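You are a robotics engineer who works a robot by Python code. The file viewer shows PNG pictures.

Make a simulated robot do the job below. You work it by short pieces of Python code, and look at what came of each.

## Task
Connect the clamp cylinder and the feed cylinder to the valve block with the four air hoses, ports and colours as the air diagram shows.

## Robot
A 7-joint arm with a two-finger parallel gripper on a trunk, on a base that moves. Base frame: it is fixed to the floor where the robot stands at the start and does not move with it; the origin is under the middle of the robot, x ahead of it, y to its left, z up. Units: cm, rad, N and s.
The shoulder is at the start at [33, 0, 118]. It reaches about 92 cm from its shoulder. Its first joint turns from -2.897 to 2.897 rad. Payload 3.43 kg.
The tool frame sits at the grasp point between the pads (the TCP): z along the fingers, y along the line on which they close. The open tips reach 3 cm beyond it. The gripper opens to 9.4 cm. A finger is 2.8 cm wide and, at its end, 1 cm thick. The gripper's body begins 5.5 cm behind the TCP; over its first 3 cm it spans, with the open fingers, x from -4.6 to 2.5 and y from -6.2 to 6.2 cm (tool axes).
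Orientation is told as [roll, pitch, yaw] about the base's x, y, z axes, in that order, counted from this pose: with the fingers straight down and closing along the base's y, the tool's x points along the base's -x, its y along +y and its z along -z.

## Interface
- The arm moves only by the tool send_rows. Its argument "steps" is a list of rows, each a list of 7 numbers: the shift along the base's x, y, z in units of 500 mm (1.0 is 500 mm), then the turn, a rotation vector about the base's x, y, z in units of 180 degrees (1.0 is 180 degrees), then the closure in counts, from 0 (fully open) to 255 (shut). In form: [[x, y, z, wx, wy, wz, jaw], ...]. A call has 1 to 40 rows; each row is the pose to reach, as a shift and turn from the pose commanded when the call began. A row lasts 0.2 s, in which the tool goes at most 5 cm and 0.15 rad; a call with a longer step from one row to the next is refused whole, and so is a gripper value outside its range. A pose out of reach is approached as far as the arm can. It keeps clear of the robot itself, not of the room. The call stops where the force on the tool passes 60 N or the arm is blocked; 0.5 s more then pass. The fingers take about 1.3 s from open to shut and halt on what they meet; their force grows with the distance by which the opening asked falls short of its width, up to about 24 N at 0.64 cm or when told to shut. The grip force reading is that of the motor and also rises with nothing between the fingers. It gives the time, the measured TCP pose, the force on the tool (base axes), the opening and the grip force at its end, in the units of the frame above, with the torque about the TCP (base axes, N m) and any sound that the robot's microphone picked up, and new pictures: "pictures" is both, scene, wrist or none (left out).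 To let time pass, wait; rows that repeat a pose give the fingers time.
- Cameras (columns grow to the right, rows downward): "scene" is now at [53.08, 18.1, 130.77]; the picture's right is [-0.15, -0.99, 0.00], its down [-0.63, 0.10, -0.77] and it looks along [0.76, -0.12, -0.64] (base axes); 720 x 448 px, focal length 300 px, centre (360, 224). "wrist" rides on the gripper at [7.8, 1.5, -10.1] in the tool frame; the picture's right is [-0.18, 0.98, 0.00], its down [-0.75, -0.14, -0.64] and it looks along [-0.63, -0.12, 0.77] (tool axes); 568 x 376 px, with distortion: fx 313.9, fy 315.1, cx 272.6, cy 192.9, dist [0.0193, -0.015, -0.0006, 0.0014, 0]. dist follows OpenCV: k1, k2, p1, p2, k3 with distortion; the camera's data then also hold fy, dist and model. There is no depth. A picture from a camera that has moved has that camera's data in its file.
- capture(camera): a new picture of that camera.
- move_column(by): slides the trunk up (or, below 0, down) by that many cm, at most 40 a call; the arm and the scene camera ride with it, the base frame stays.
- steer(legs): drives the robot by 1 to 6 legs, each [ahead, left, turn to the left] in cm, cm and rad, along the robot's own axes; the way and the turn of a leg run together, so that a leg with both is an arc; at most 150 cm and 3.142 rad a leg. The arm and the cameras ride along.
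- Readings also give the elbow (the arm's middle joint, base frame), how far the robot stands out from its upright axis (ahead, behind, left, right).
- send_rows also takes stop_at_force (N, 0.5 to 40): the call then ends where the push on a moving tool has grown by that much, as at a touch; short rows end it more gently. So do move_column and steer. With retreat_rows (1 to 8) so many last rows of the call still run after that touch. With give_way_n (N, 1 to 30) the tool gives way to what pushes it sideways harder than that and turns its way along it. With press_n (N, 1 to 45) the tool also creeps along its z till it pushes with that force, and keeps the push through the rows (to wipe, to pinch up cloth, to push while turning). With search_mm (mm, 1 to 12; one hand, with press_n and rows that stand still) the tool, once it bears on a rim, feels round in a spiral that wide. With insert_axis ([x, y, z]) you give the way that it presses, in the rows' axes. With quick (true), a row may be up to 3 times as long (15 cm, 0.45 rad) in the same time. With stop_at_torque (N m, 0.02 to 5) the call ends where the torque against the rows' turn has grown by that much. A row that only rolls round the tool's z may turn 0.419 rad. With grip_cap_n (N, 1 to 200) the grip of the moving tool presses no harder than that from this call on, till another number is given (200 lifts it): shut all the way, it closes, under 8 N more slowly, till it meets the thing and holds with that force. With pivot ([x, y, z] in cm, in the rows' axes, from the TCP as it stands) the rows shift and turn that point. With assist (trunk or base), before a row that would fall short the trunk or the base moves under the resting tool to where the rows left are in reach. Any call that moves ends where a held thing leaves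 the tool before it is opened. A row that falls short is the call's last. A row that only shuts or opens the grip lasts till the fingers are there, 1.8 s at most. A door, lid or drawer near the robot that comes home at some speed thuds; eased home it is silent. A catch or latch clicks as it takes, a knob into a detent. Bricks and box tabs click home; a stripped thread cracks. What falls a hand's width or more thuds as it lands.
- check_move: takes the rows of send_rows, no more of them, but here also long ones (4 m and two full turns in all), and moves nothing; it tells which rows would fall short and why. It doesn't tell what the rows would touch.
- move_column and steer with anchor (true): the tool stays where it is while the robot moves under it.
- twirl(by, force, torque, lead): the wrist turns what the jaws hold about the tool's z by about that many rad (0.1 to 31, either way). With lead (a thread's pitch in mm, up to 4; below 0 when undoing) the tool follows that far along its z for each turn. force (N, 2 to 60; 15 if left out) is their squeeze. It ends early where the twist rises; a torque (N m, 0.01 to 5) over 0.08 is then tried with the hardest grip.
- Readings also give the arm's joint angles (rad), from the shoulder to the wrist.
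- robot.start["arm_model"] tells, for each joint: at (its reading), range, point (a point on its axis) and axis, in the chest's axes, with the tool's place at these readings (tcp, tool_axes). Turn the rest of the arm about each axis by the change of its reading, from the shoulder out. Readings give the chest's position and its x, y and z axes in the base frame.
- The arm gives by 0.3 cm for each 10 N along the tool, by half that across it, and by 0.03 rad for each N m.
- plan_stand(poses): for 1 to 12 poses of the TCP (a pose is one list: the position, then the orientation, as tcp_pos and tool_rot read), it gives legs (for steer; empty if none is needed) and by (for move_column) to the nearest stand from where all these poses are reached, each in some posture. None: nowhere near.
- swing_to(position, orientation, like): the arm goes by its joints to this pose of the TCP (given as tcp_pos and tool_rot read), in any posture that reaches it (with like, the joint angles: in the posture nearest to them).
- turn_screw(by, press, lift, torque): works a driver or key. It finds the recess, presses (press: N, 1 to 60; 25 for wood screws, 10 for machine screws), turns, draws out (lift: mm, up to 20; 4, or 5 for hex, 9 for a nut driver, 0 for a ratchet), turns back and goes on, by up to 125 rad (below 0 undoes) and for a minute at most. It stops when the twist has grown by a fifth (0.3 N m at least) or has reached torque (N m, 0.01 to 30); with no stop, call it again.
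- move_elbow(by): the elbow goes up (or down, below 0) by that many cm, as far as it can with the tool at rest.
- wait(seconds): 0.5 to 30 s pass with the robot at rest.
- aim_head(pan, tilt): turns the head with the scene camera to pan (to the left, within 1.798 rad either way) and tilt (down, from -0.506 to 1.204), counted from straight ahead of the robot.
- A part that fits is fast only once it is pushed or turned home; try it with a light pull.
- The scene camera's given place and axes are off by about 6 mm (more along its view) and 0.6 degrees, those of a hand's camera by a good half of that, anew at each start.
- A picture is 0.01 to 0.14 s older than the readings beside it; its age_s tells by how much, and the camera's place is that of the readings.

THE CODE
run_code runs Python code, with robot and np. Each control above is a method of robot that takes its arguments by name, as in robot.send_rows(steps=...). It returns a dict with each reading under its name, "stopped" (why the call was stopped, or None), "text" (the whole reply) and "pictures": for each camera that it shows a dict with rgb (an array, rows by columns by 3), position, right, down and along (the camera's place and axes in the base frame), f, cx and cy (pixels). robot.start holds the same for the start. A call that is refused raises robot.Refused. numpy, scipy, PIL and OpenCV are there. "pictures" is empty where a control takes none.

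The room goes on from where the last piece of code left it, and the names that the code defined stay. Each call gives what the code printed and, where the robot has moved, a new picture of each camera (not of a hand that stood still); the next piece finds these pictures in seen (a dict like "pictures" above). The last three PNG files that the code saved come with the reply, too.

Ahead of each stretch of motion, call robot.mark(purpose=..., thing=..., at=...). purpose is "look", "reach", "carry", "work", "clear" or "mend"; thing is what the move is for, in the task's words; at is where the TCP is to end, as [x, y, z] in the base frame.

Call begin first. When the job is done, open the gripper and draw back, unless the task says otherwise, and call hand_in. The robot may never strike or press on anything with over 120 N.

Request:
begin()

```text
The code runs in /workdir/runs/start0.
time_s: 0.0
tcp_pos: [52.78, -38.73, 115.55]
tool_rot: [0.0, -0.001, 0.0]
ft_force: [0.3, -0.4, -0.4]
wrist_torque: [0.04, -0.01, 0.02]
gripper_width: 9.39
grip_force: 0.1
joint angles: [0.267, 1.627, 1.119, 1.696, -1.693, -2.011, -2.004]
elbow: [67.83, -12.95, 121.93]
trunk travel left (down, up): [-37.5, 23.5]
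robot x, y, heading: [-0.25, -0.18, -0.004]
stands out: [74.6, 45.0, 29.0, 46.7]
chest position: [32.99, -0.15, 117.95]
chest axes: [[1.0, 0.0, -0.0002], [0.0, 1.0, 0.0001], [0.0002, -0.0001, 1.0]]
head pan, tilt: [-0.155, 0.693]
at 0 s; pictures: scene, wrist
```

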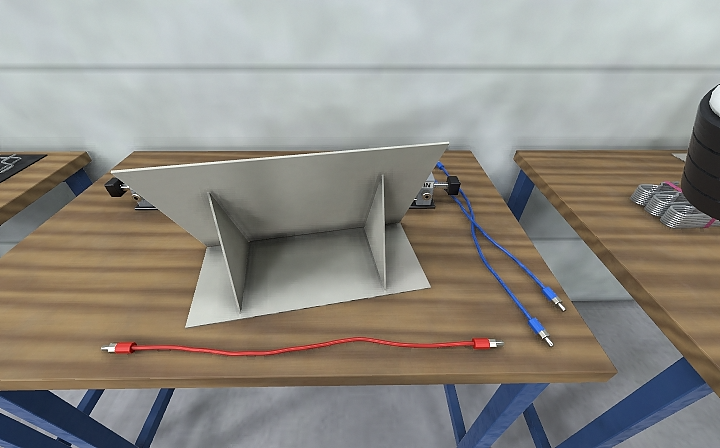

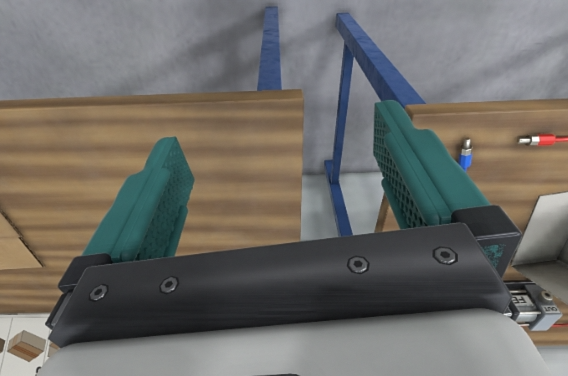

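```python
from PIL import Image
import json
print(robot.start.keys())
for k,v in robot.start.items():
    if k not in('pictures','text'): print(k,v)
for c,p in robot.start['pictures'].items():
    print(c,{k:v for k,v in p.items() if k!='rgb'})
def save(p,name,box=None,s=2):
    im=Image.fromarray(p['rgb'] if isinstance(p,dict) else p)
    if box: im=im.crop(box)
    im=im.resize((int(im.width*s),int(im.height*s)),Image.LANCZOS)
    im.save(name)
save(robot.start['pictures']['scene'],'s0.png',s=2)
save(robot.start['pictures']['wrist'],'w0.png',s=2)
```

```text
dict_keys(['stopped', 'text', 'time_s', 'tcp_pos', 'tool_rot', 'ft_force', 'wrist_torque', 'gripper_width', 'grip_force', 'joint angles', 'elbow', 'trunk travel left (down, up)', 'robot x, y, heading', 'stands out', 'chest position', 'chest axes', 'head pan, tilt', 'pictures', 'arm_model'])
stopped None
time_s 0.0
tcp_pos [52.78, -38.73, 115.55]
tool_rot [0.0, -0.001, 0.0]
ft_force [0.3, -0.4, -0.4]
wrist_torque [0.04, -0.01, 0.02]
gripper_width 9.39
grip_force 0.1
joint angles [0.267, 1.627, 1.119, 1.696, -1.693, -2.011, -2.004]
elbow [67.83, -12.95, 121.93]
trunk travel left (down, up) [-37.5, 23.5]
robot x, y, heading [-0.25, -0.18, -0.004]
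stands out [74.6, 45.0, 29.0, 46.7]
chest position [32.99, -0.15, 117.95]
chest axes [[1.0, 0.0, -0.0002], [0.0, 1.0, 0.0001], [0.0002, -0.0001, 1.0]]
head pan, tilt [-0.155, 0.693]
arm_model {'at': [0.26704, 1.62595, 1.11928, 1.69716, -1.69227, -2.00992, -2.00399], 'range': [[-2.86234, 2.86234], [-1.15192, 2.16421], [-2.56563, 2.56563], [0.03491, 2.56563], [-2.86234, 2.86234], [-2.00713, 2.00713], [-3.00197, 3.00197]], 'point': [[-0.02, 0.01, 10.03], [-0.02, 0.01, 0.03], [10.7, -2.93, 0.64], [34.73, -13.0, 3.72], [34.19, -23.04, 8.6], [19.82, -38.7, 18.12], [19.82, -38.7, 11.12]], 'axis': [[0.0002, -0.0001, -1.0], [-0.2639, -0.9645, 0.0], [0.9631, -0.2635, 0.0553], [-0.0671, -0.434, -0.8984], [-0.38, -0.8214, 0.4252], [-0.9076, 0.4199, -0.0001], [0.0, 0.0, -1.0]], 'slides': [False, False, False, False, False, False, False], 'tcp': [19.82, -38.7, -2.38], 'tool_axes': [[-1.0, 0.0002, 0.0], [0.0002, 1.0, 0.0], [0.0, 0.0, -1.0]]}
scene {'position': array([ 53.08,  18.1 , 130.77]), 'right': array([-0.1549, -0.9879,  0.    ]), 'down': array([-0.6315,  0.0991, -0.769 ]), 'along': array([ 0.7597, -0.1191, -0.6392]), 'f': 300.2, 'cx': 360.0, 'cy': 224.0, 'age_s': 0.037}
wrist {'position': array([ 45.23, -37.28, 125.63]), 'right': array([ 0.1847,  0.9828, -0.001 ]), 'down': array([ 0.7532, -0.1409,  0.6425]), 'along': array([ 0.6314, -0.1193, -0.7663]), 'f': 313.9, 'cx': 272.6, 'cy': 192.9, 'fy': 315.1, 'dist': array([ 0.0193, -0.015 , -0.0006,  0.0014,  0.    ]), 'model': 'radial', 'age_s': 0.032}
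at 0 s; pictures: s0.png, w0.png
```

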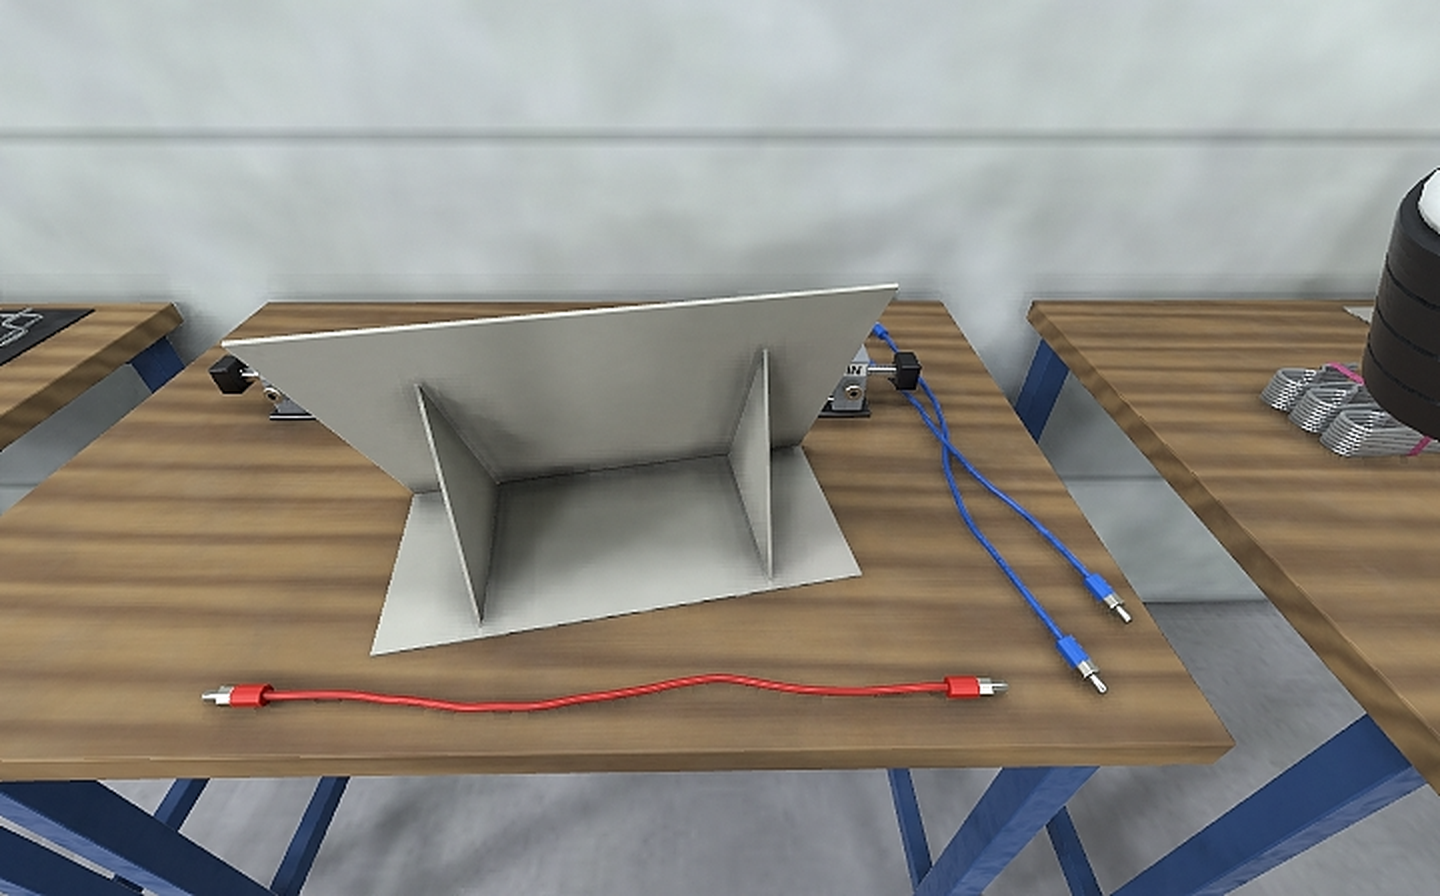

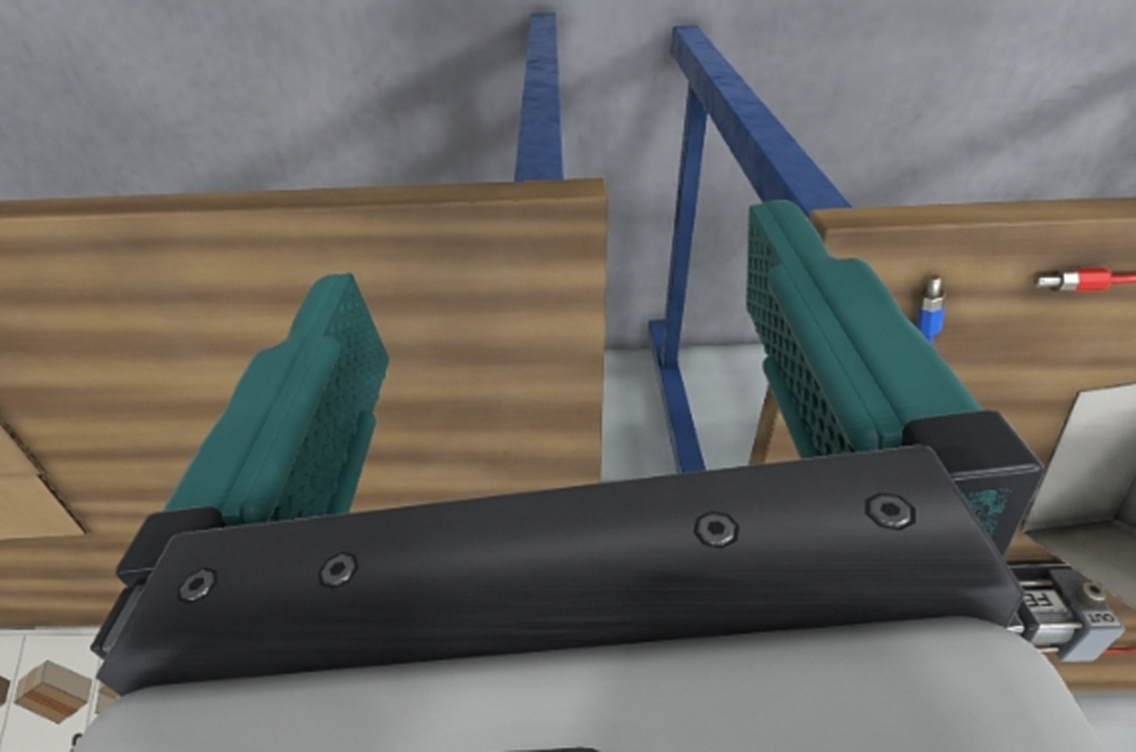

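```python
import cv2
def ray(p,u,v):
    if 'dist' in p:
        K=np.array([[p['f'],0,p['cx']],[0,p['fy'],p['cy']],[0,0,1.]])
        x,y=cv2.undistortPoints(np.array([[[u,v]]],float),K,np.array(p['dist'])).ravel()
    else:
        x=(u-p['cx'])/p['f'];y=(v-p['cy'])/p['f']
    d=x*np.array(p['right'])+y*np.array(p['down'])+np.array(p['along'])
    return np.array(p['position'],float),d/np.linalg.norm(d)
def onz(p,u,v,z):
    o,d=ray(p,u,v);return o+d*(z-o[2])/d[2]
def onplane(p,u,v,q,n):
    o,d=ray(p,u,v);n=np.array(n,float);return o+d*((np.array(q)-o)@n)/(d@n)
def tri(obs):
    A=np.zeros((3,3));b=np.zeros(3);R=[]
    for p,u,v in obs:
        o,d=ray(p,u,v);M=np.eye(3)-np.outer(d,d);A+=M;b+=M@o;R.append((o,M))
    X=np.linalg.solve(A,b)
    return X,[round(float(np.linalg.norm(M@(X-o))),2) for o,M in R]
def proj(p,X):
    X=np.array(X,float)-p['position']
    c=np.array([X@p['right'],X@p['down'],X@p['along']])
    if 'dist' in p:
        K=np.array([[p['f'],0,p['cx']],[0,p['fy'],p['cy']],[0,0,1.]])
        return cv2.projectPoints(c[None],np.zeros(3),np.zeros(3),K,np.array(p['dist']))[0].ravel()
    return np.array([p['cx']+p['f']*c[0]/c[2],p['cy']+p['f']*c[1]/c[2]])
np.set_printoptions(precision=2,suppress=True,linewidth=150)
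S0=robot.start['pictures']['scene'];W0=robot.start['pictures']['wrist']
print(tri([(S0,1103/2,690/2),(W0,934/2,277/2)]))
print(tri([(S0,1005/2,687/2),(W0,1035/2,281/2)]))
print(tri([(S0,861/2,574/2),(W0,1080/2,392/2)]))
print(tri([(S0,1233/2,742/2),(W0,826/2,229/2)]))
```

```text
(array([ 72.14, -14.84,  86.88]), [0.26, 0.26])
(array([73.81, -7.71, 86.62]), [0.39, 0.39])
(array([86.36, -0.46, 86.01]), [0.2, 0.2])
(array([ 67.37, -22.25,  86.15]), [0.31, 0.31])
at 0 s; pictures: none, as the robot has not moved
```

```python
Z=86
for n,(u,v) in dict(bl=(371,655),br=(861,574),fl=(412,493),fr=(803,447),tfr=(1233,742),tbr=(941,301),tbl=(268,301),red1=(204,695),red2=(1005,687),b1=(1103,690),b2=(1128,621),bfar=(876,327),cylR=(868,416),cylL=(271,418),nr=(1030,301),nl=(175,303)).items():
    print(n,onz(S0,u/2,v/2,Z))
fl=onz(S0,412/2,493/2,Z);fr=onz(S0,803/2,447/2,Z)
d=(fr-fl);d/=np.linalg.norm(d);n=np.cross(d,[0,0,1]);print(d,n)
for u,v in[(222,343),(897,286)]: print(onplane(S0,u/2,v/2,fl,n))
```

```text
bl [84.37 42.32 86.  ]
br [86.12 -0.37 86.  ]
fl [103.95  43.48  86.  ]
fr [104.97   0.15  86.  ]
tfr [ 67.1  -22.21  86.  ]
tbr [138.2  -32.24  86.  ]
tbl [155.44  77.71  86.  ]
red1 [82.74 54.21 86.  ]
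red2 [73.67 -7.88 86.  ]
b1 [ 72.25 -15.36  86.  ]
b2 [ 77.65 -21.53  86.  ]
bfar [131.37 -18.49  86.  ]
cylR [109.6   -9.43  86.  ]
cylL [120.68  63.91  86.  ]
nr [135.92 -46.78  86.  ]
nl [157.02  92.51  86.  ]
[ 0.02 -1.    0.  ] [-1.   -0.02  0.  ]
[103.74  52.75 105.17]
[105.15  -7.63 105.35]
at 0 s; pictures: none, as the robot has not moved
```

```python
robot.mark(purpose="look",thing="valve block, cylinders and air diagram",at=[52.8,-38.7,138.5])
r=robot.move_column(by=23)
print(r['text'])
S1=robot.capture(camera='scene')['pictures']['scene']
W1=robot.capture(camera='wrist')['pictures']['wrist']
save(S1,'s1.png',box=(120,80,600,380),s=3)
```

```text
time_s: 3.3
tcp_pos: [52.77, -38.75, 138.29]
tool_rot: [0.0, -0.001, 0.0]
ft_force: [-0.3, -0.2, -0.2]
wrist_torque: [0.01, 0.02, -0.01]
gripper_width: 9.39
grip_force: 0.1
joint angles: [0.267, 1.627, 1.122, 1.698, -1.693, -2.007, -2.005]
elbow: [67.65, -12.95, 144.44]
trunk travel left (down, up): [-60.5, 0.5]
robot x, y, heading: [-0.25, -0.18, -0.004]
stands out: [74.6, 45.0, 29.0, 46.7]
chest position: [32.93, 0.13, 141.01]
chest axes: [[1.0, 0.0, -0.0001], [0.0, 1.0, 0.0], [0.0001, 0.0, 1.0]]
head pan, tilt: [-0.155, 0.693]
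at 3 s; pictures: scene, wrist, s1.png
```

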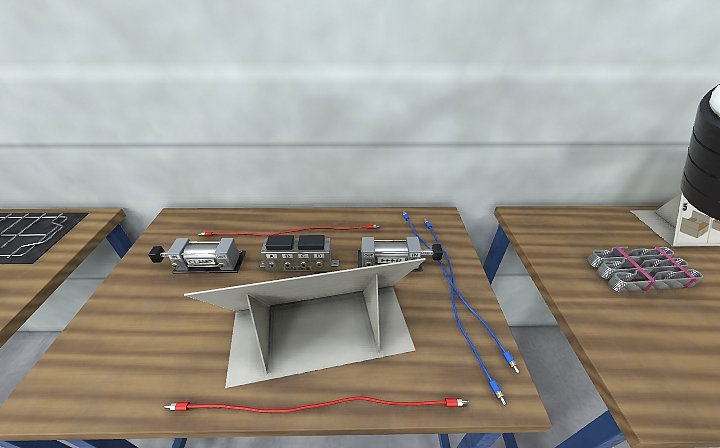

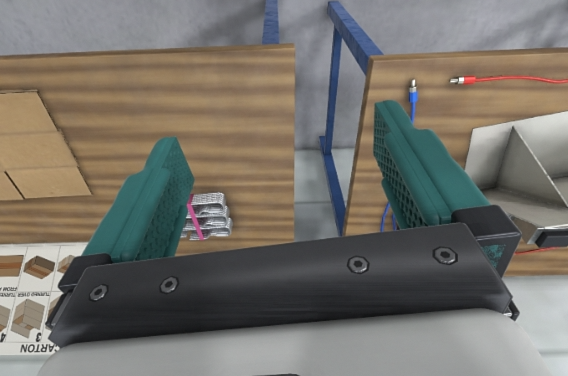

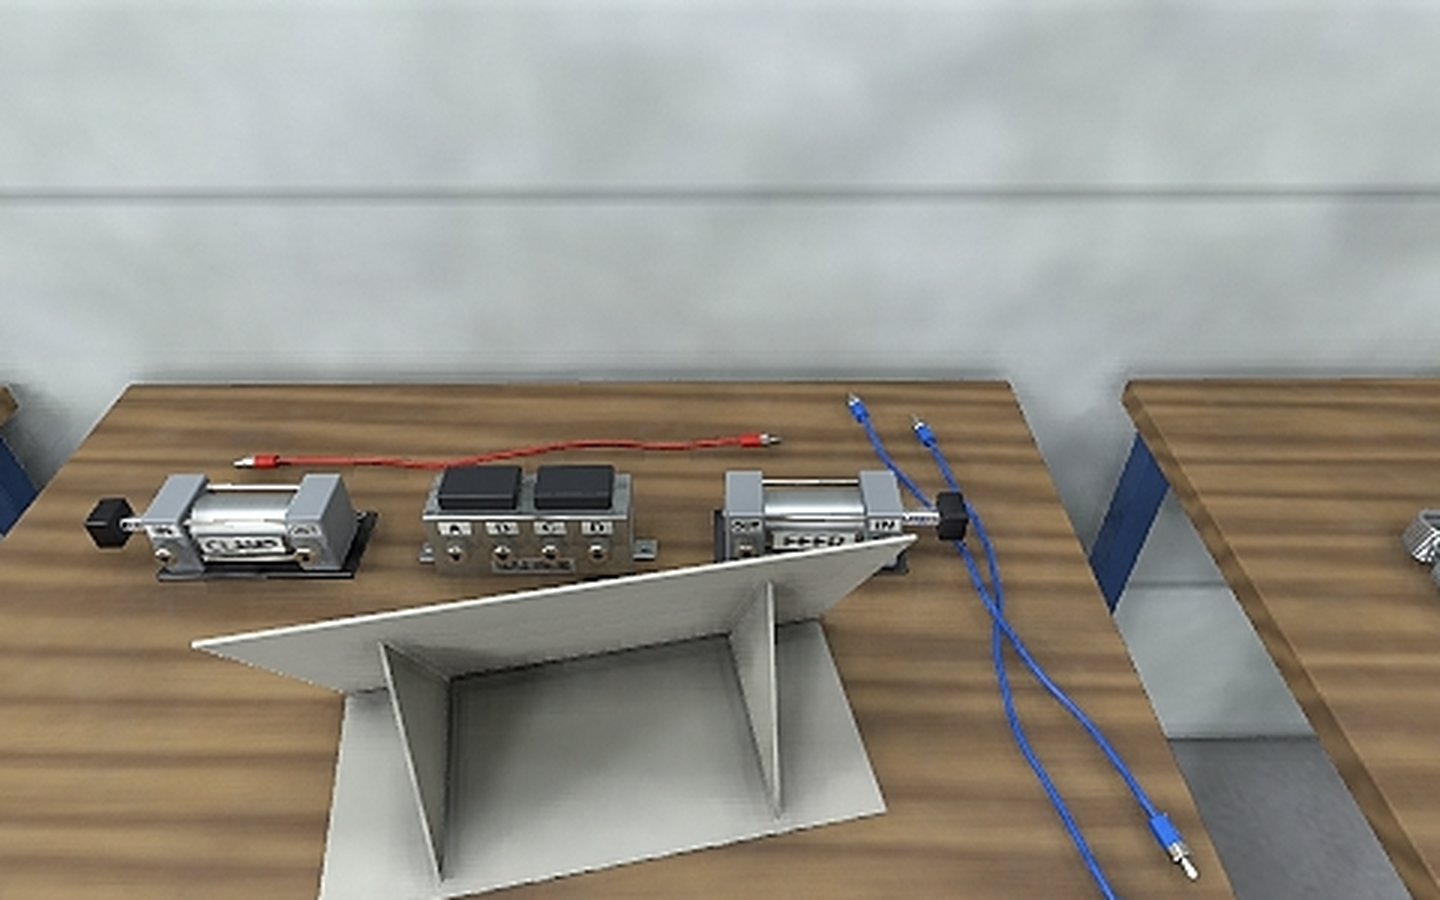

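```python
print({k:v for k,v in S1.items() if k!='rgb'})
save(S1,'a.png',box=(140,215,300,295),s=9)
save(S1,'b.png',box=(290,200,450,280),s=9)
save(S0,'c.png',box=(380,140,500,220),s=9)
def s1(u,v): return (S1,120+u/3,80+v/3)
print('top L',tri([(S0,222/2,343/2),s1(193,644)]))
print('top R',tri([(S0,897/2,286/2),s1(915,537)]))
print('foot L',tri([(S0,412/2,493/2),s1(345,692)]))
print('foot R',tri([(S0,803/2,447/2),s1(820,620)]))
print('base R',tri([(S0,861/2,574/2),s1(885,811)]))
print('gus L top',tri([(S0,417/2,385/2),s1(383,643)]))
print('gus L bot',tri([(S0,481/2,622/2),s1(441,880)]))
print('clamp IN',tri([(S0,271/2,396/2),s1(164,555)]))
print('knob L',tri([(S0,229/2,374/2),s1(108,522)]))
print('knob R',tri([(S0,907/2,370/2),s1(952,515)]))
```

```text
{'position': array([ 53.08,  18.1 , 153.73]), 'right': array([-0.15, -0.99,  0.  ]), 'down': array([-0.63,  0.1 , -0.77]), 'along': array([ 0.76, -0.12, -0.64]), 'f': 300.2, 'cx': 360.0, 'cy': 224.0, 'age_s': 0.02}
top L (array([ 87.77,  41.88, 113.23]), [0.05, 0.05])
top R (array([ 89.58,   0.09, 112.96]), [0.03, 0.03])
foot L (array([102.89,  42.97,  86.93]), [0.02, 0.02])
foot R (array([104.3 ,   0.51,  86.61]), [0.13, 0.13])
base R (array([85.18,  0.22, 87.31]), [0.06, 0.06])
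gus L top (array([ 91.02,  33.59, 107.33]), [0.01, 0.01])
gus L bot (array([85.13, 33.37, 87.46]), [0.06, 0.06])
clamp IN (array([118.24,  60.86,  90.67]), [0.04, 0.04])
knob L (array([123.  ,  67.13,  91.3 ]), [0.02, 0.02])
knob R (array([111.27, -14.05,  91.25]), [0.08, 0.08])
at 3 s; pictures: a.png, b.png, c.png
```

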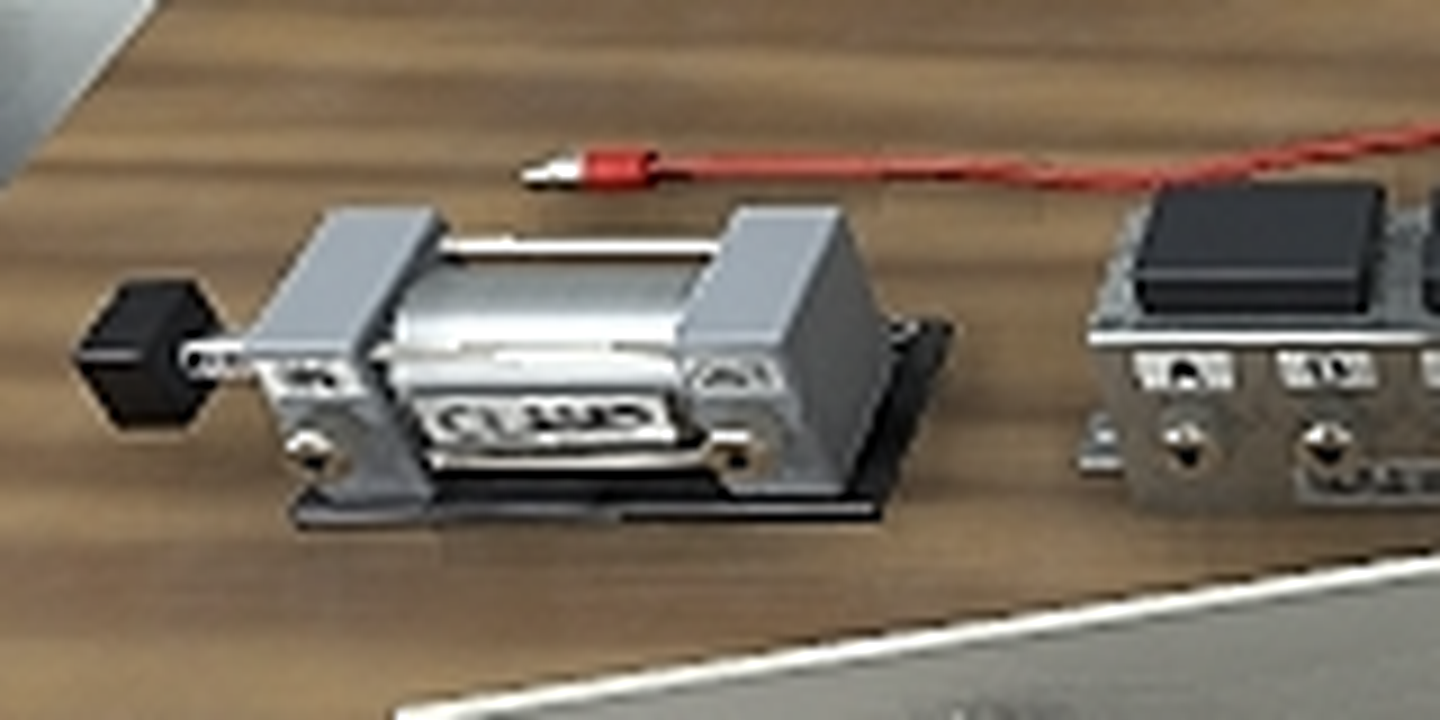

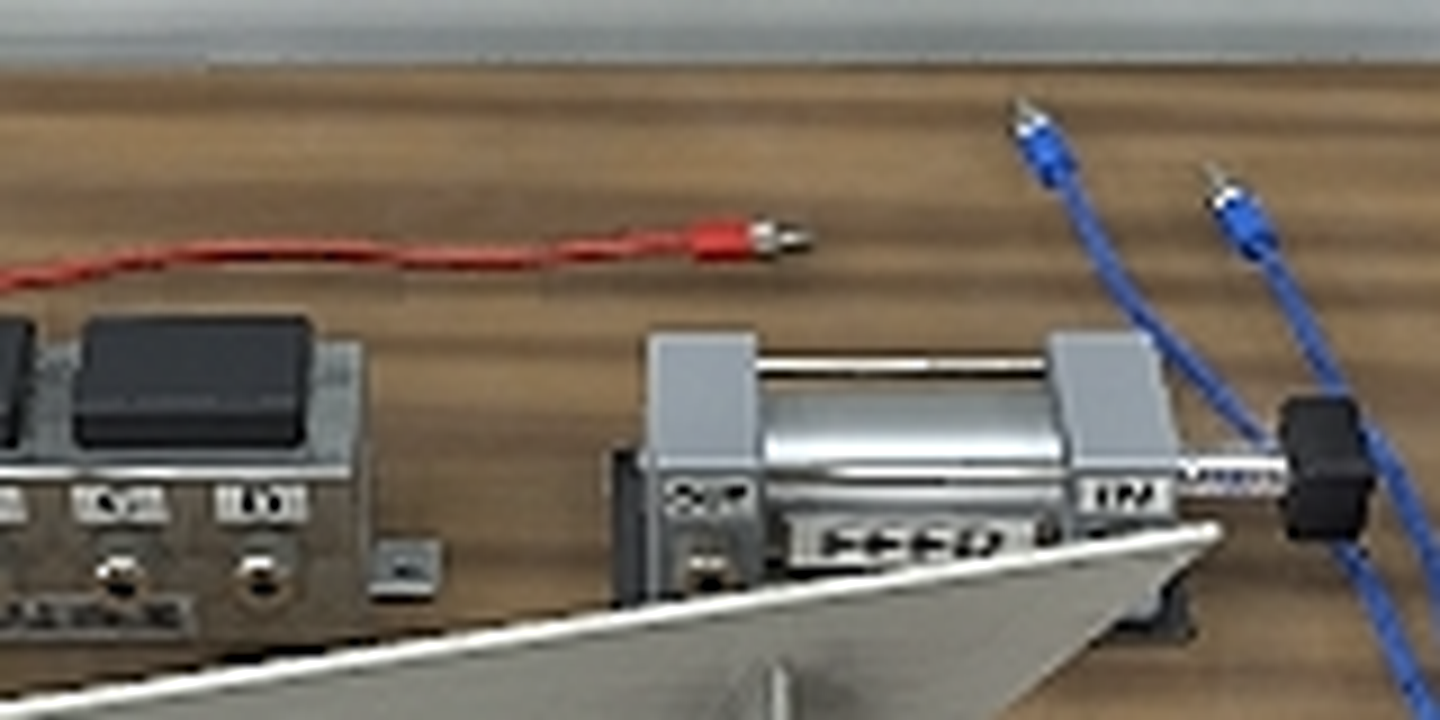

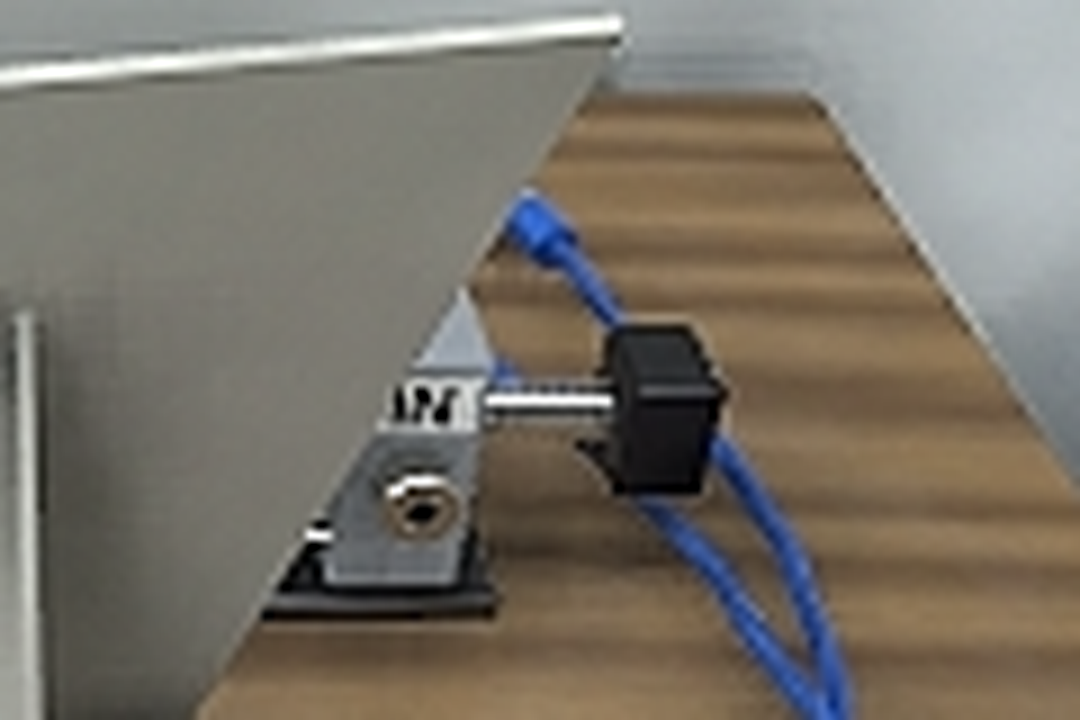

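```python
TH=-0.155
U=np.array([np.cos(TH),np.sin(TH),0]);V=np.array([-np.sin(TH),np.cos(TH),0]);ZZ=np.array([0,0,1.])
def B(X): X=np.array(X,float);return np.array([X@U,X@V,X[2]])
def Wd(u,v,z): return u*U+v*V+z*ZZ
Z=86.6
for n,(u,v) in dict(tbl=(132,384),tbr=(1010,381),redL=(235,464),redR=(780,440),bA=(849,395),bB=(913,417),clampfoot=(160,580),clampfoot2=(355,579),valvefootL=(437,572),valvefootR=(630,570),feedfoot=(908,573)).items():
    X=onz(*s1(u,v),Z+(0.7 if n[0] in 'rb' else 0));print(n,X,B(X))
for n,(u,v) in dict(cIN=(164,555),cOUT=(305,556),A=(455,553),Bp=(502,553),C=(550,553),D=(597,553),fOUT=(747,553)).items():
    X=onz(*s1(u,v),90.7);print(n,X,B(X))
print('feed IN',B(onz(S0,380+420/9,140+510/9,90.7)),B(onz(S0,271/2,396/2,90.7)))
for n,(u,v) in dict(fl=(0,438),fr=(548,431),redL=(164,407),redR=(468,403),b1=(505,404),b2=(518,372)).items():
    X=onz(S1,u,v,Z+(0.7 if n[0] in 'rb' else 0));print(n,X,B(X))
for X in [(87.77,41.88,113.23),(89.58,.09,112.96),(102.89,42.97,86.93),(104.3,.51,86.6),(85.18,.22,87.3)]: print(B(X))
for P in ([list(Wd(104,44,92))+[0,0,TH]],[list(Wd(130,44,90))+[0,0,TH]],[list(Wd(130,5,90))+[0,0,TH],list(Wd(104,78,92))+[0,0,TH]]):
    print(robot.plan_stand(poses=P)['text'])
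```

```text
tbl [153.49  76.53  86.6 ] [139.83  99.31  86.6 ]
tbr [137.13 -31.81  86.6 ] [140.4  -10.26  86.6 ]
redL [134.9   59.61  87.3 ] [124.08  79.72  87.3 ]
redR [129.58  -0.83  87.3 ] [128.16  19.19  87.3 ]
bA [136.57 -10.84  87.3 ] [136.61  10.37  87.3 ]
bB [131.27 -17.16  87.3 ] [132.34   3.31  87.3 ]
clampfoot [119.06  62.95  86.6 ] [107.91  80.58  86.6 ]
clampfoot2 [116.25  44.21  86.6 ] [108.03  61.63  86.6 ]
valvefootL [115.93  36.39  86.6 ] [108.92  53.85  86.6 ]
valvefootR [113.26  17.64  86.6 ] [109.17  34.91  86.6 ]
feedfoot [108.64  -9.28  86.6 ] [108.77   7.6   86.6 ]
cIN [118.23  60.82  90.7 ] [107.43  78.34  90.7 ]
cOUT [116.05  47.69  90.7 ] [107.29  65.03  90.7 ]
A [114.25  33.8   90.7 ] [107.66  51.03  90.7 ]
Bp [113.57  29.42  90.7 ] [107.66  46.6   90.7 ]
C [112.86  24.95  90.7 ] [107.66  42.07  90.7 ]
D [112.18  20.57  90.7 ] [107.66  37.64  90.7 ]
fOUT [109.99   6.6   90.7 ] [107.65  23.5   90.7 ]
feed IN [107.87  10.41  90.7 ] [107.36  78.38  90.7 ]
fl [81.09 82.34 86.6 ] [67.41 93.87 86.6 ]
fr [ 66.13 -20.33  86.6 ] [68.48 -9.88 86.6 ]
redL [81.62 53.25 87.3 ] [72.42 65.21 87.3 ]
redR [72.91 -7.04 87.3 ] [73.12  4.3  87.3 ]
b1 [ 71.58 -14.32  87.3 ] [72.93 -3.09 87.3 ]
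b2 [ 77.02 -20.41  87.3 ] [79.25 -8.27 87.3 ]
[ 80.25  54.93 113.23]
[ 88.49  13.92 112.96]
[95.02 58.34 86.93]
[102.97  16.61  86.6 ]
[84.12 13.37 87.3 ]
legs: [[30.0, 15.0, 0.0]]
by: 0.0
legs: [[52.5, 15.0, 0.0]]
by: -10.0
legs: [[52.5, 15.0, 0.0]]
by: -10.0
at 3 s; pictures: scene, wrist
```

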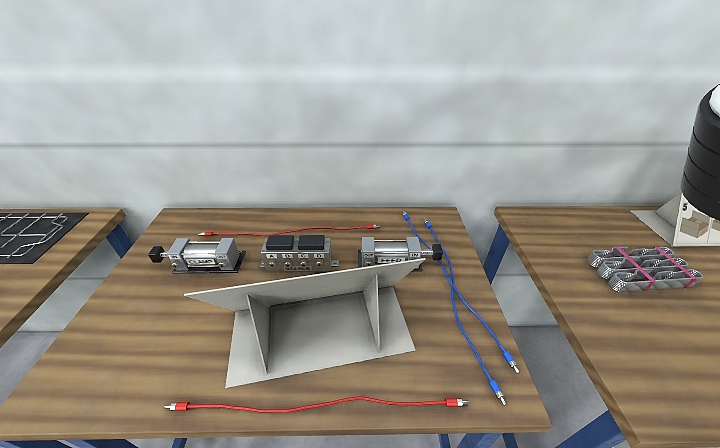

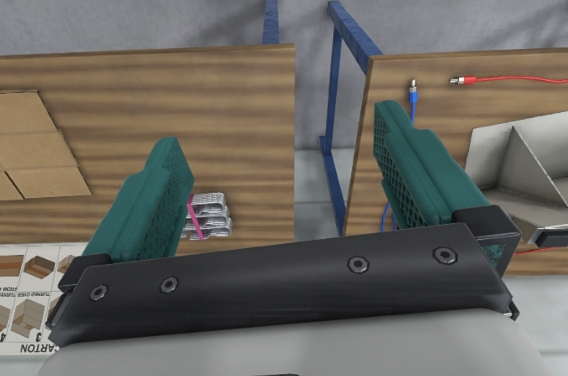

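```python
robot.mark(purpose="look",thing="room for the base at the bench",at=[52.8,-38.7,138.3])
r=robot.aim_head(pan=-0.155,tilt=1.2)
S2=r['pictures']['scene'];print({k:v for k,v in S2.items() if k!='rgb'})
save(S2,'a.png',s=2)
```

```text
{'position': array([ 49.95,  18.59, 149.89]), 'right': array([-0.15, -0.99,  0.  ]), 'down': array([-0.92,  0.14, -0.36]), 'along': array([ 0.36, -0.06, -0.93]), 'f': 300.2, 'cx': 360.0, 'cy': 224.0, 'age_s': 0.029}
at 5 s; pictures: scene, wrist, a.png
```

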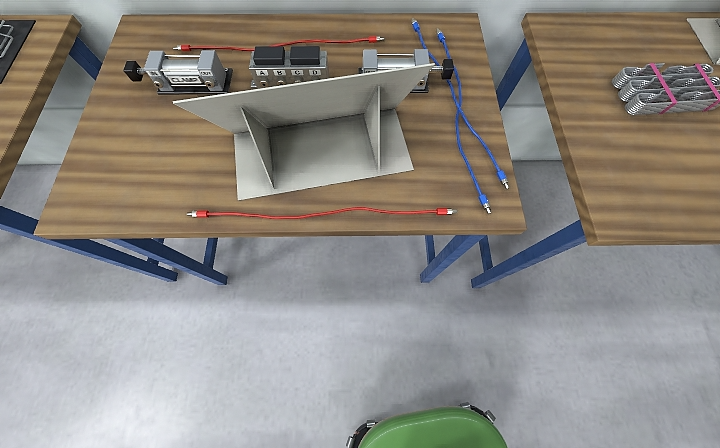

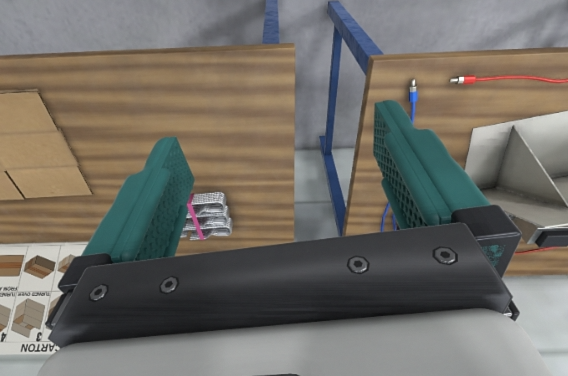

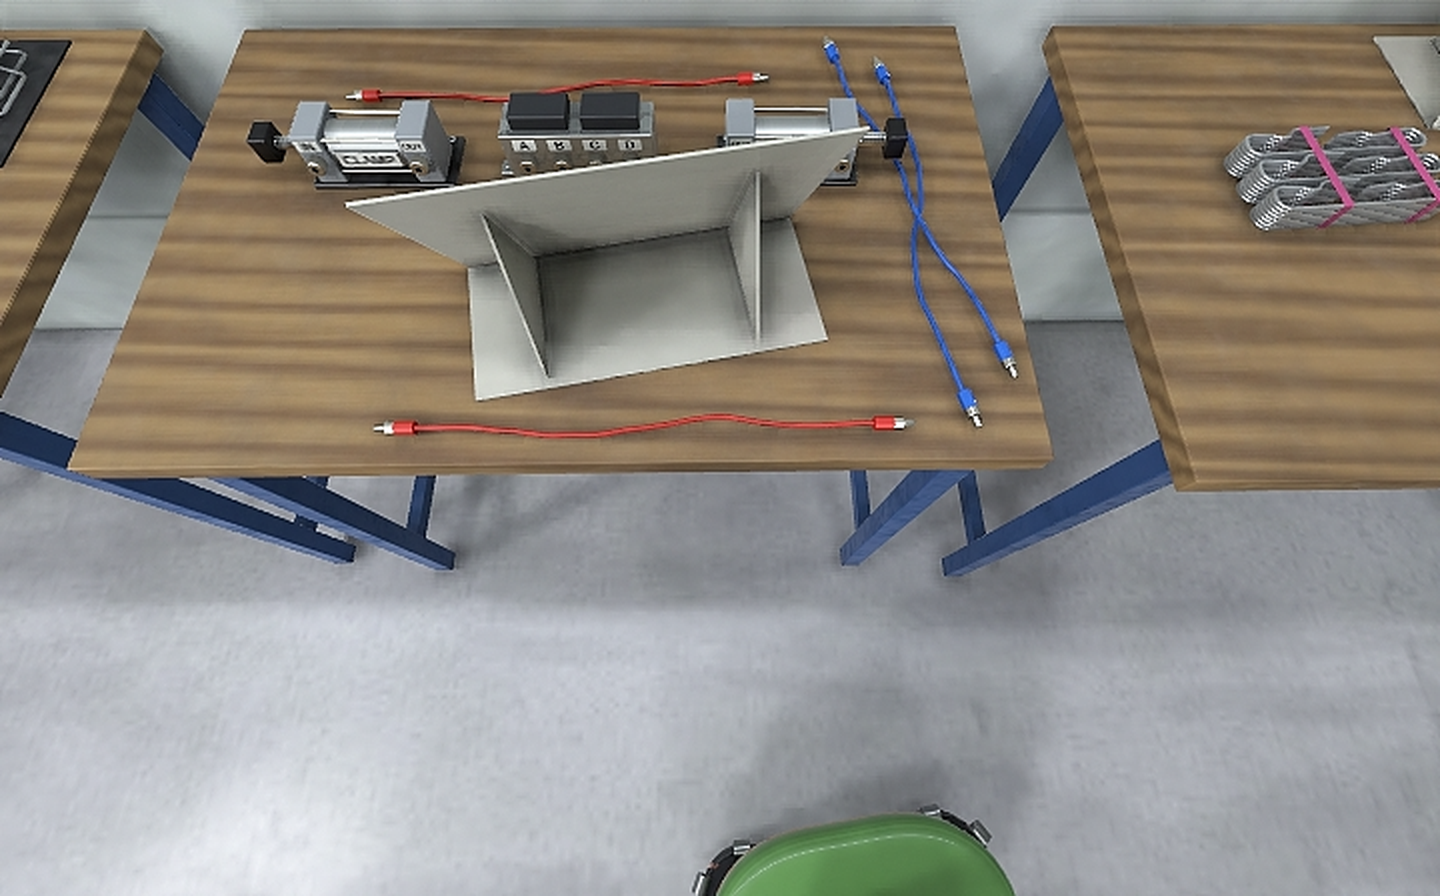

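```python
for u in (120,130,135,140,150,170):
    print(u,robot.plan_stand(poses=[list(Wd(u,44,100))+[0,0,TH]])['text'].replace('\n',' '))
from scipy.spatial.transform import Rotation as Rot
AM=robot.start['arm_model']
AT=np.array(AM['at']);AP=np.array(AM['point']);AX=np.array(AM['axis']);AX/=np.linalg.norm(AX,axis=1)[:,None];RG=np.array(AM['range'])
T0=np.array(AM['tcp']);R0=np.array(AM['tool_axes']).T
def fk(q):
    R=np.eye(3);t=np.zeros(3);pts=[];axs=[]
    for i in range(7):
        p=R@AP[i]+t;a=R@AX[i];pts.append(p);axs.append(a)
        Ri=Rot.from_rotvec(a*(q[i]-AT[i])).as_matrix()
        R=Ri@R;t=Ri@(t-p)+p
    return R@T0+t,R@R0,np.array(pts),np.array(axs)
print(fk(np.zeros(7))[2],fk(np.zeros(7))[3],fk(np.zeros(7))[:2])
print('base front',[onz(S2,440,407,z) for z in (10,20,30,40,60)])
print('legs',[B(onz(S2,u/2,v/2,0)) for u,v in [(450,570),(848,566)]])
```

```text
120 legs: [[45.0, 0.0, 0.0]] by: 0.0
130 legs: [[52.5, 15.0, 0.0]] by: 0.0
135 legs: [[52.5, 15.0, 0.0]] by: -10.0
140 legs: [[60.0, 15.0, 0.0]] by: 0.0
150 legs: [[67.5, 22.5, 0.0]] by: -10.0
170 legs: None by: None
[[ -0.02   0.01  10.03]
 [ -0.02   0.01   0.03]
 [ -0.02   0.   -11.1 ]
 [  3.73   0.01 -37.07]
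 [ -0.02   0.   -47.6 ]
 [ -0.01  -6.46 -69.97]
 [ -0.01  -6.46 -76.97]] [[ 0. -0. -1.]
 [-0. -1.  0.]
 [ 0. -0. -1.]
 [-0. -1. -0.]
 [ 0.  0. -1.]
 [ 0. -1.  0.]
 [ 0. -0. -1.]] (array([ -0.01,  -6.47, -90.47]), array([[-1.,  0.,  0.],
       [ 0.,  1., -0.],
       [-0., -0., -1.]]))
base front [array([20.16, -9.46, 10.  ]), array([22.29, -7.46, 20.  ]), array([24.42, -5.45, 30.  ]), array([26.55, -3.45, 40.  ]), array([30.81,  0.56, 60.  ])]
legs [array([72.18, 93.09,  0.  ]), array([73.12, -5.78,  0.  ])]
at 5 s; pictures: scene, wrist
```

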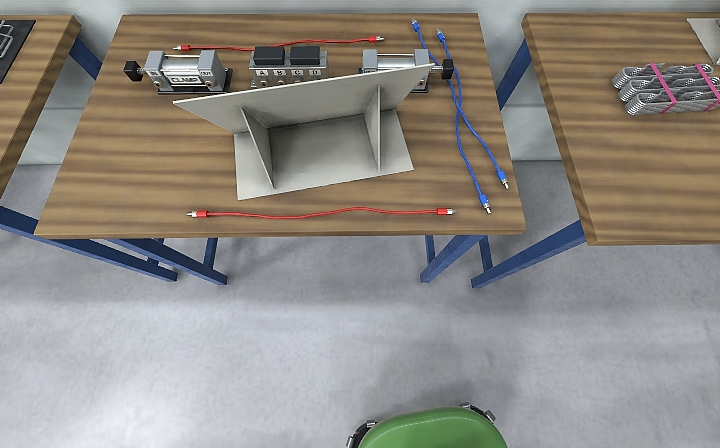

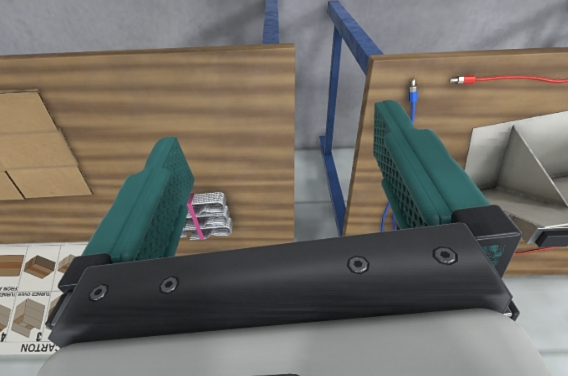

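```python
for P in ([0,170,100],[0,220,100],[-170,0,100],[0,-200,100],list(Wd(155,44,100)),list(Wd(160,44,100)),list(Wd(150,0,100)),list(Wd(150,95,100)),list(Wd(150,44,40)),list(Wd(135,44,40))):
    print(np.round(P),robot.plan_stand(poses=[list(P)+[0,0,TH]])['text'].replace('\n',' '))
```

```text
[  0 170 100] legs: [[-15.0, 120.0, 0.0]] by: 0.0
[  0 220 100] legs: [[0.0, 120.0, 0.0], [0.0, 0.0, 1.571]] by: -20.0
[-170    0  100] legs: [[-120.0, -15.0, 0.0], [0.0, 0.0, 1.571]] by: 0.0
[   0 -200  100] legs: [[-7.5, -120.0, 0.0], [0.0, 0.0, -1.047]] by: 0.0
[160.  20. 100.] legs: [[67.5, 22.5, 0.0]] by: -20.0
[165.  19. 100.] legs: [[67.5, 22.5, 0.0]] by: -20.0
[148. -23. 100.] legs: [[67.5, 22.5, 0.0], [0.0, 0.0, -0.524]] by: -20.0
[163.  71. 100.] legs: [[67.5, 52.5, 0.0]] by: -20.0
[155.  20.  40.] legs: [[67.5, 22.5, 0.0]] by: -40.0
[140.  23.  40.] legs: [[67.5, 22.5, 0.0]] by: -40.0
at 5 s; pictures: scene, wrist
```

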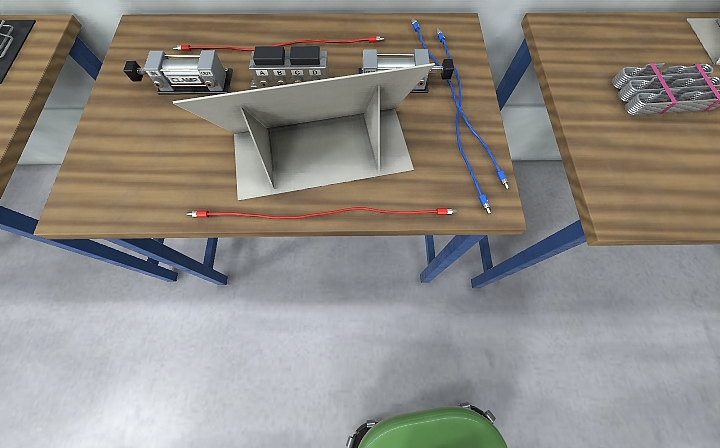

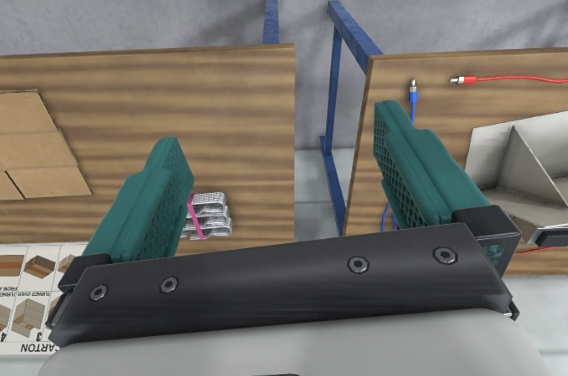

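```python
robot.mark(purpose="look",thing="air diagram",at=[97,-30,138.3])
r=robot.steer(legs=[[49.9,20.4,-0.155]])
print(r['text'])
r=robot.aim_head(pan=0,tilt=1.2)
S3=r['pictures']['scene'];print({k:v for k,v in S3.items() if k!='rgb'})
save(S3,'a.png',s=2)
```

```text
time_s: 9.2
tcp_pos: [96.84, -30.61, 138.41]
tool_rot: [0.001, 0.002, -0.16]
ft_force: [-0.2, -0.1, 0.0]
wrist_torque: [0.0, 0.02, 0.02]
gripper_width: 9.39
grip_force: 0.1
joint angles: [0.267, 1.627, 1.121, 1.696, -1.693, -2.009, -2.004]
elbow: [115.56, -7.59, 144.85]
trunk travel left (down, up): [-60.5, 0.5]
robot x, y, heading: [50.65, 15.98, -0.162]
stands out: [74.6, 44.9, 29.0, 46.8]
chest position: [83.36, 10.71, 140.86]
chest axes: [[0.9872, -0.1598, -0.0005], [0.1598, 0.9872, 0.0003], [0.0004, -0.0003, 1.0]]
head pan, tilt: [-0.155, 1.201]
{'position': array([103.19,  27.22, 149.89]), 'right': array([-0.16, -0.99, -0.  ]), 'down': array([-0.92,  0.15, -0.36]), 'along': array([ 0.36, -0.06, -0.93]), 'f': 300.2, 'cx': 360.0, 'cy': 224.0, 'age_s': 0.039}
at 10 s; pictures: scene, wrist, a.png
```

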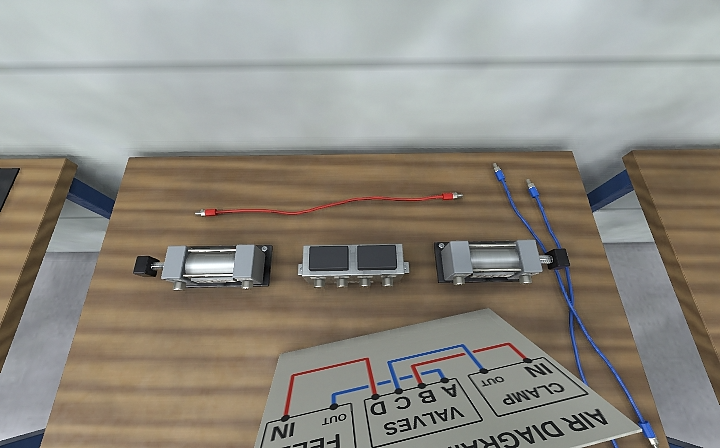

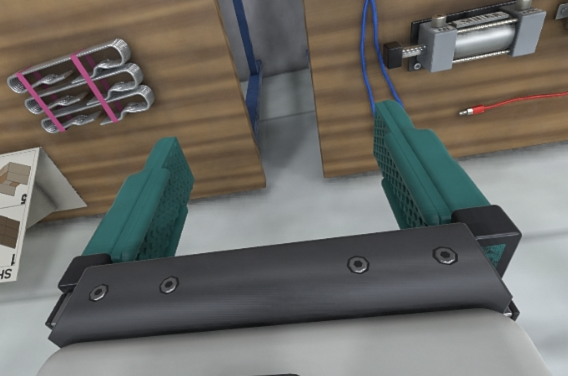

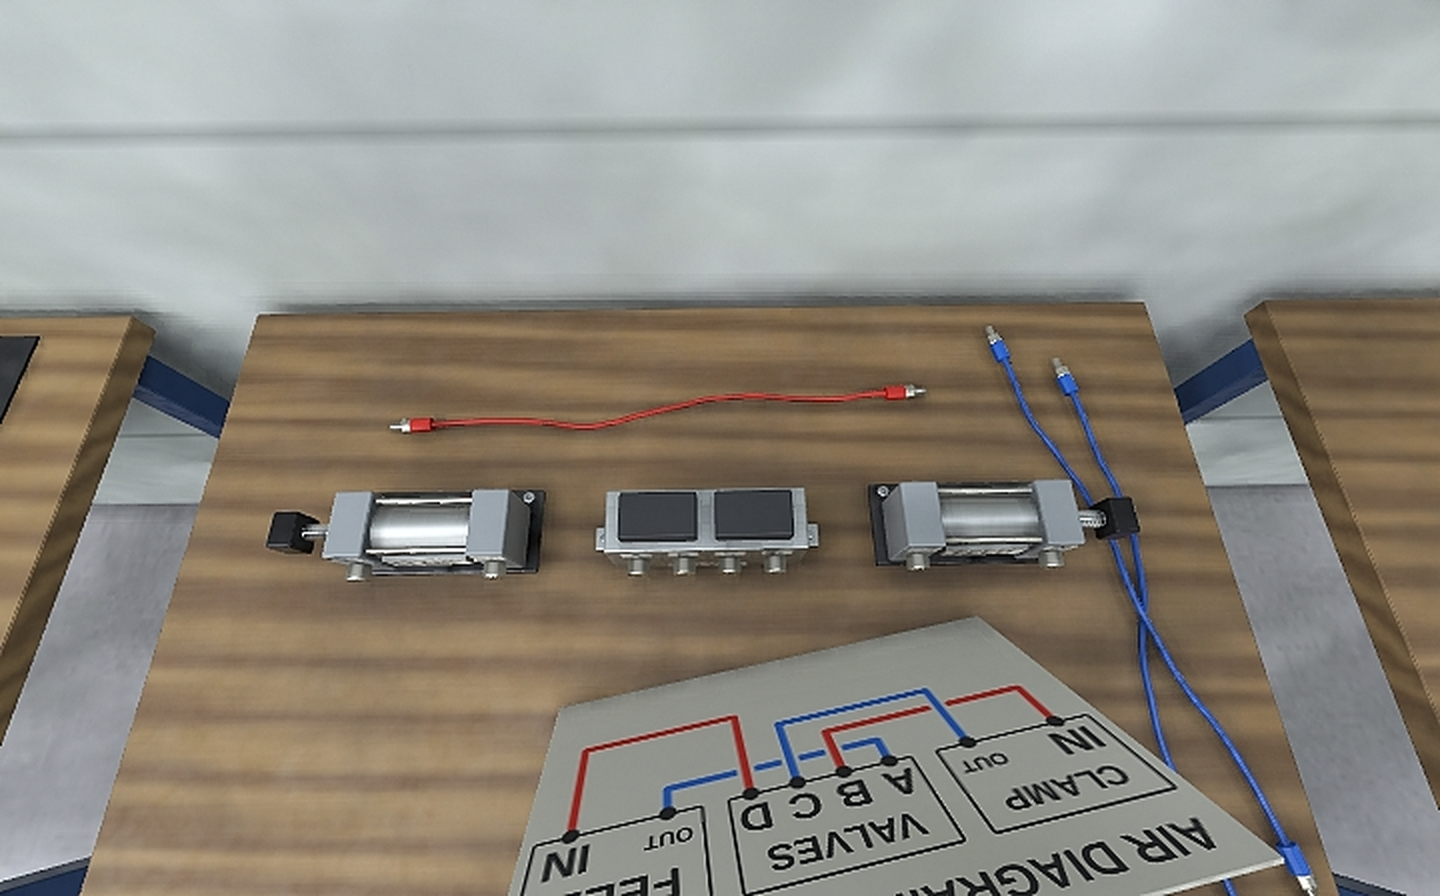

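```python
def s3(u,v): return (S3,u/2,v/2)
FL=onz(*s3(560,708),86.7);FR=onz(*s3(978,617),86.7);print('foot',B(FL),B(FR))
d=(FL-FR);wid=np.linalg.norm(d);d/=wid;nh=np.array([d[1],-d[0],0]);up=-nh*0.5+ZZ*0.866;print(wid,nh)
src=[];dst=[]
for a,b in[(0,0),(wid,0),(wid,30),(0,30)]:
    src.append(proj(S3,FR+d*a+up*b));dst.append([a*25,(30-b)*25])
H=cv2.getPerspectiveTransform(np.float32(src),np.float32(dst))
Image.fromarray(cv2.warpPerspective(S3['rgb'],H,(1060,750),flags=cv2.INTER_CUBIC)).save('a.png')
for n,(u,v),(a,b) in [('cIN',(354,580),(164,555)),('cOUT',(492,576),(305,556)),('A',(636,574),(455,553)),('B',(683,573),(502,553)),('C',(730,572),(550,553)),('D',(777,571),(597,553)),('fOUT',(919,568),(747,553))]:
    X,e=tri([s3(u,v),s1(a,b)]);print(n,B(X),e)
save(S3,'b.png',box=(120,225,420,305),s=5)
save(S3,'c.png',box=(400,150,620,310),s=6)
```

```text
foot [95.41 58.31 86.7 ] [103.62  16.53  86.7 ]
42.579157455875986 [1.   0.04 0.  ]
cIN [107.12  78.14  91.04] [0.07, 0.07]
cOUT [107.48  65.13  90.49] [0.03, 0.03]
A [107.52  50.96  90.86] [0.01, 0.01]
B [107.55  46.46  90.85] [0.1, 0.1]
C [107.61  41.91  90.82] [0.14, 0.14]
D [107.63  37.41  90.85] [0.23, 0.23]
fOUT [107.89  23.35  90.56] [0.17, 0.17]
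at 10 s; pictures: a.png, b.png, c.png
```

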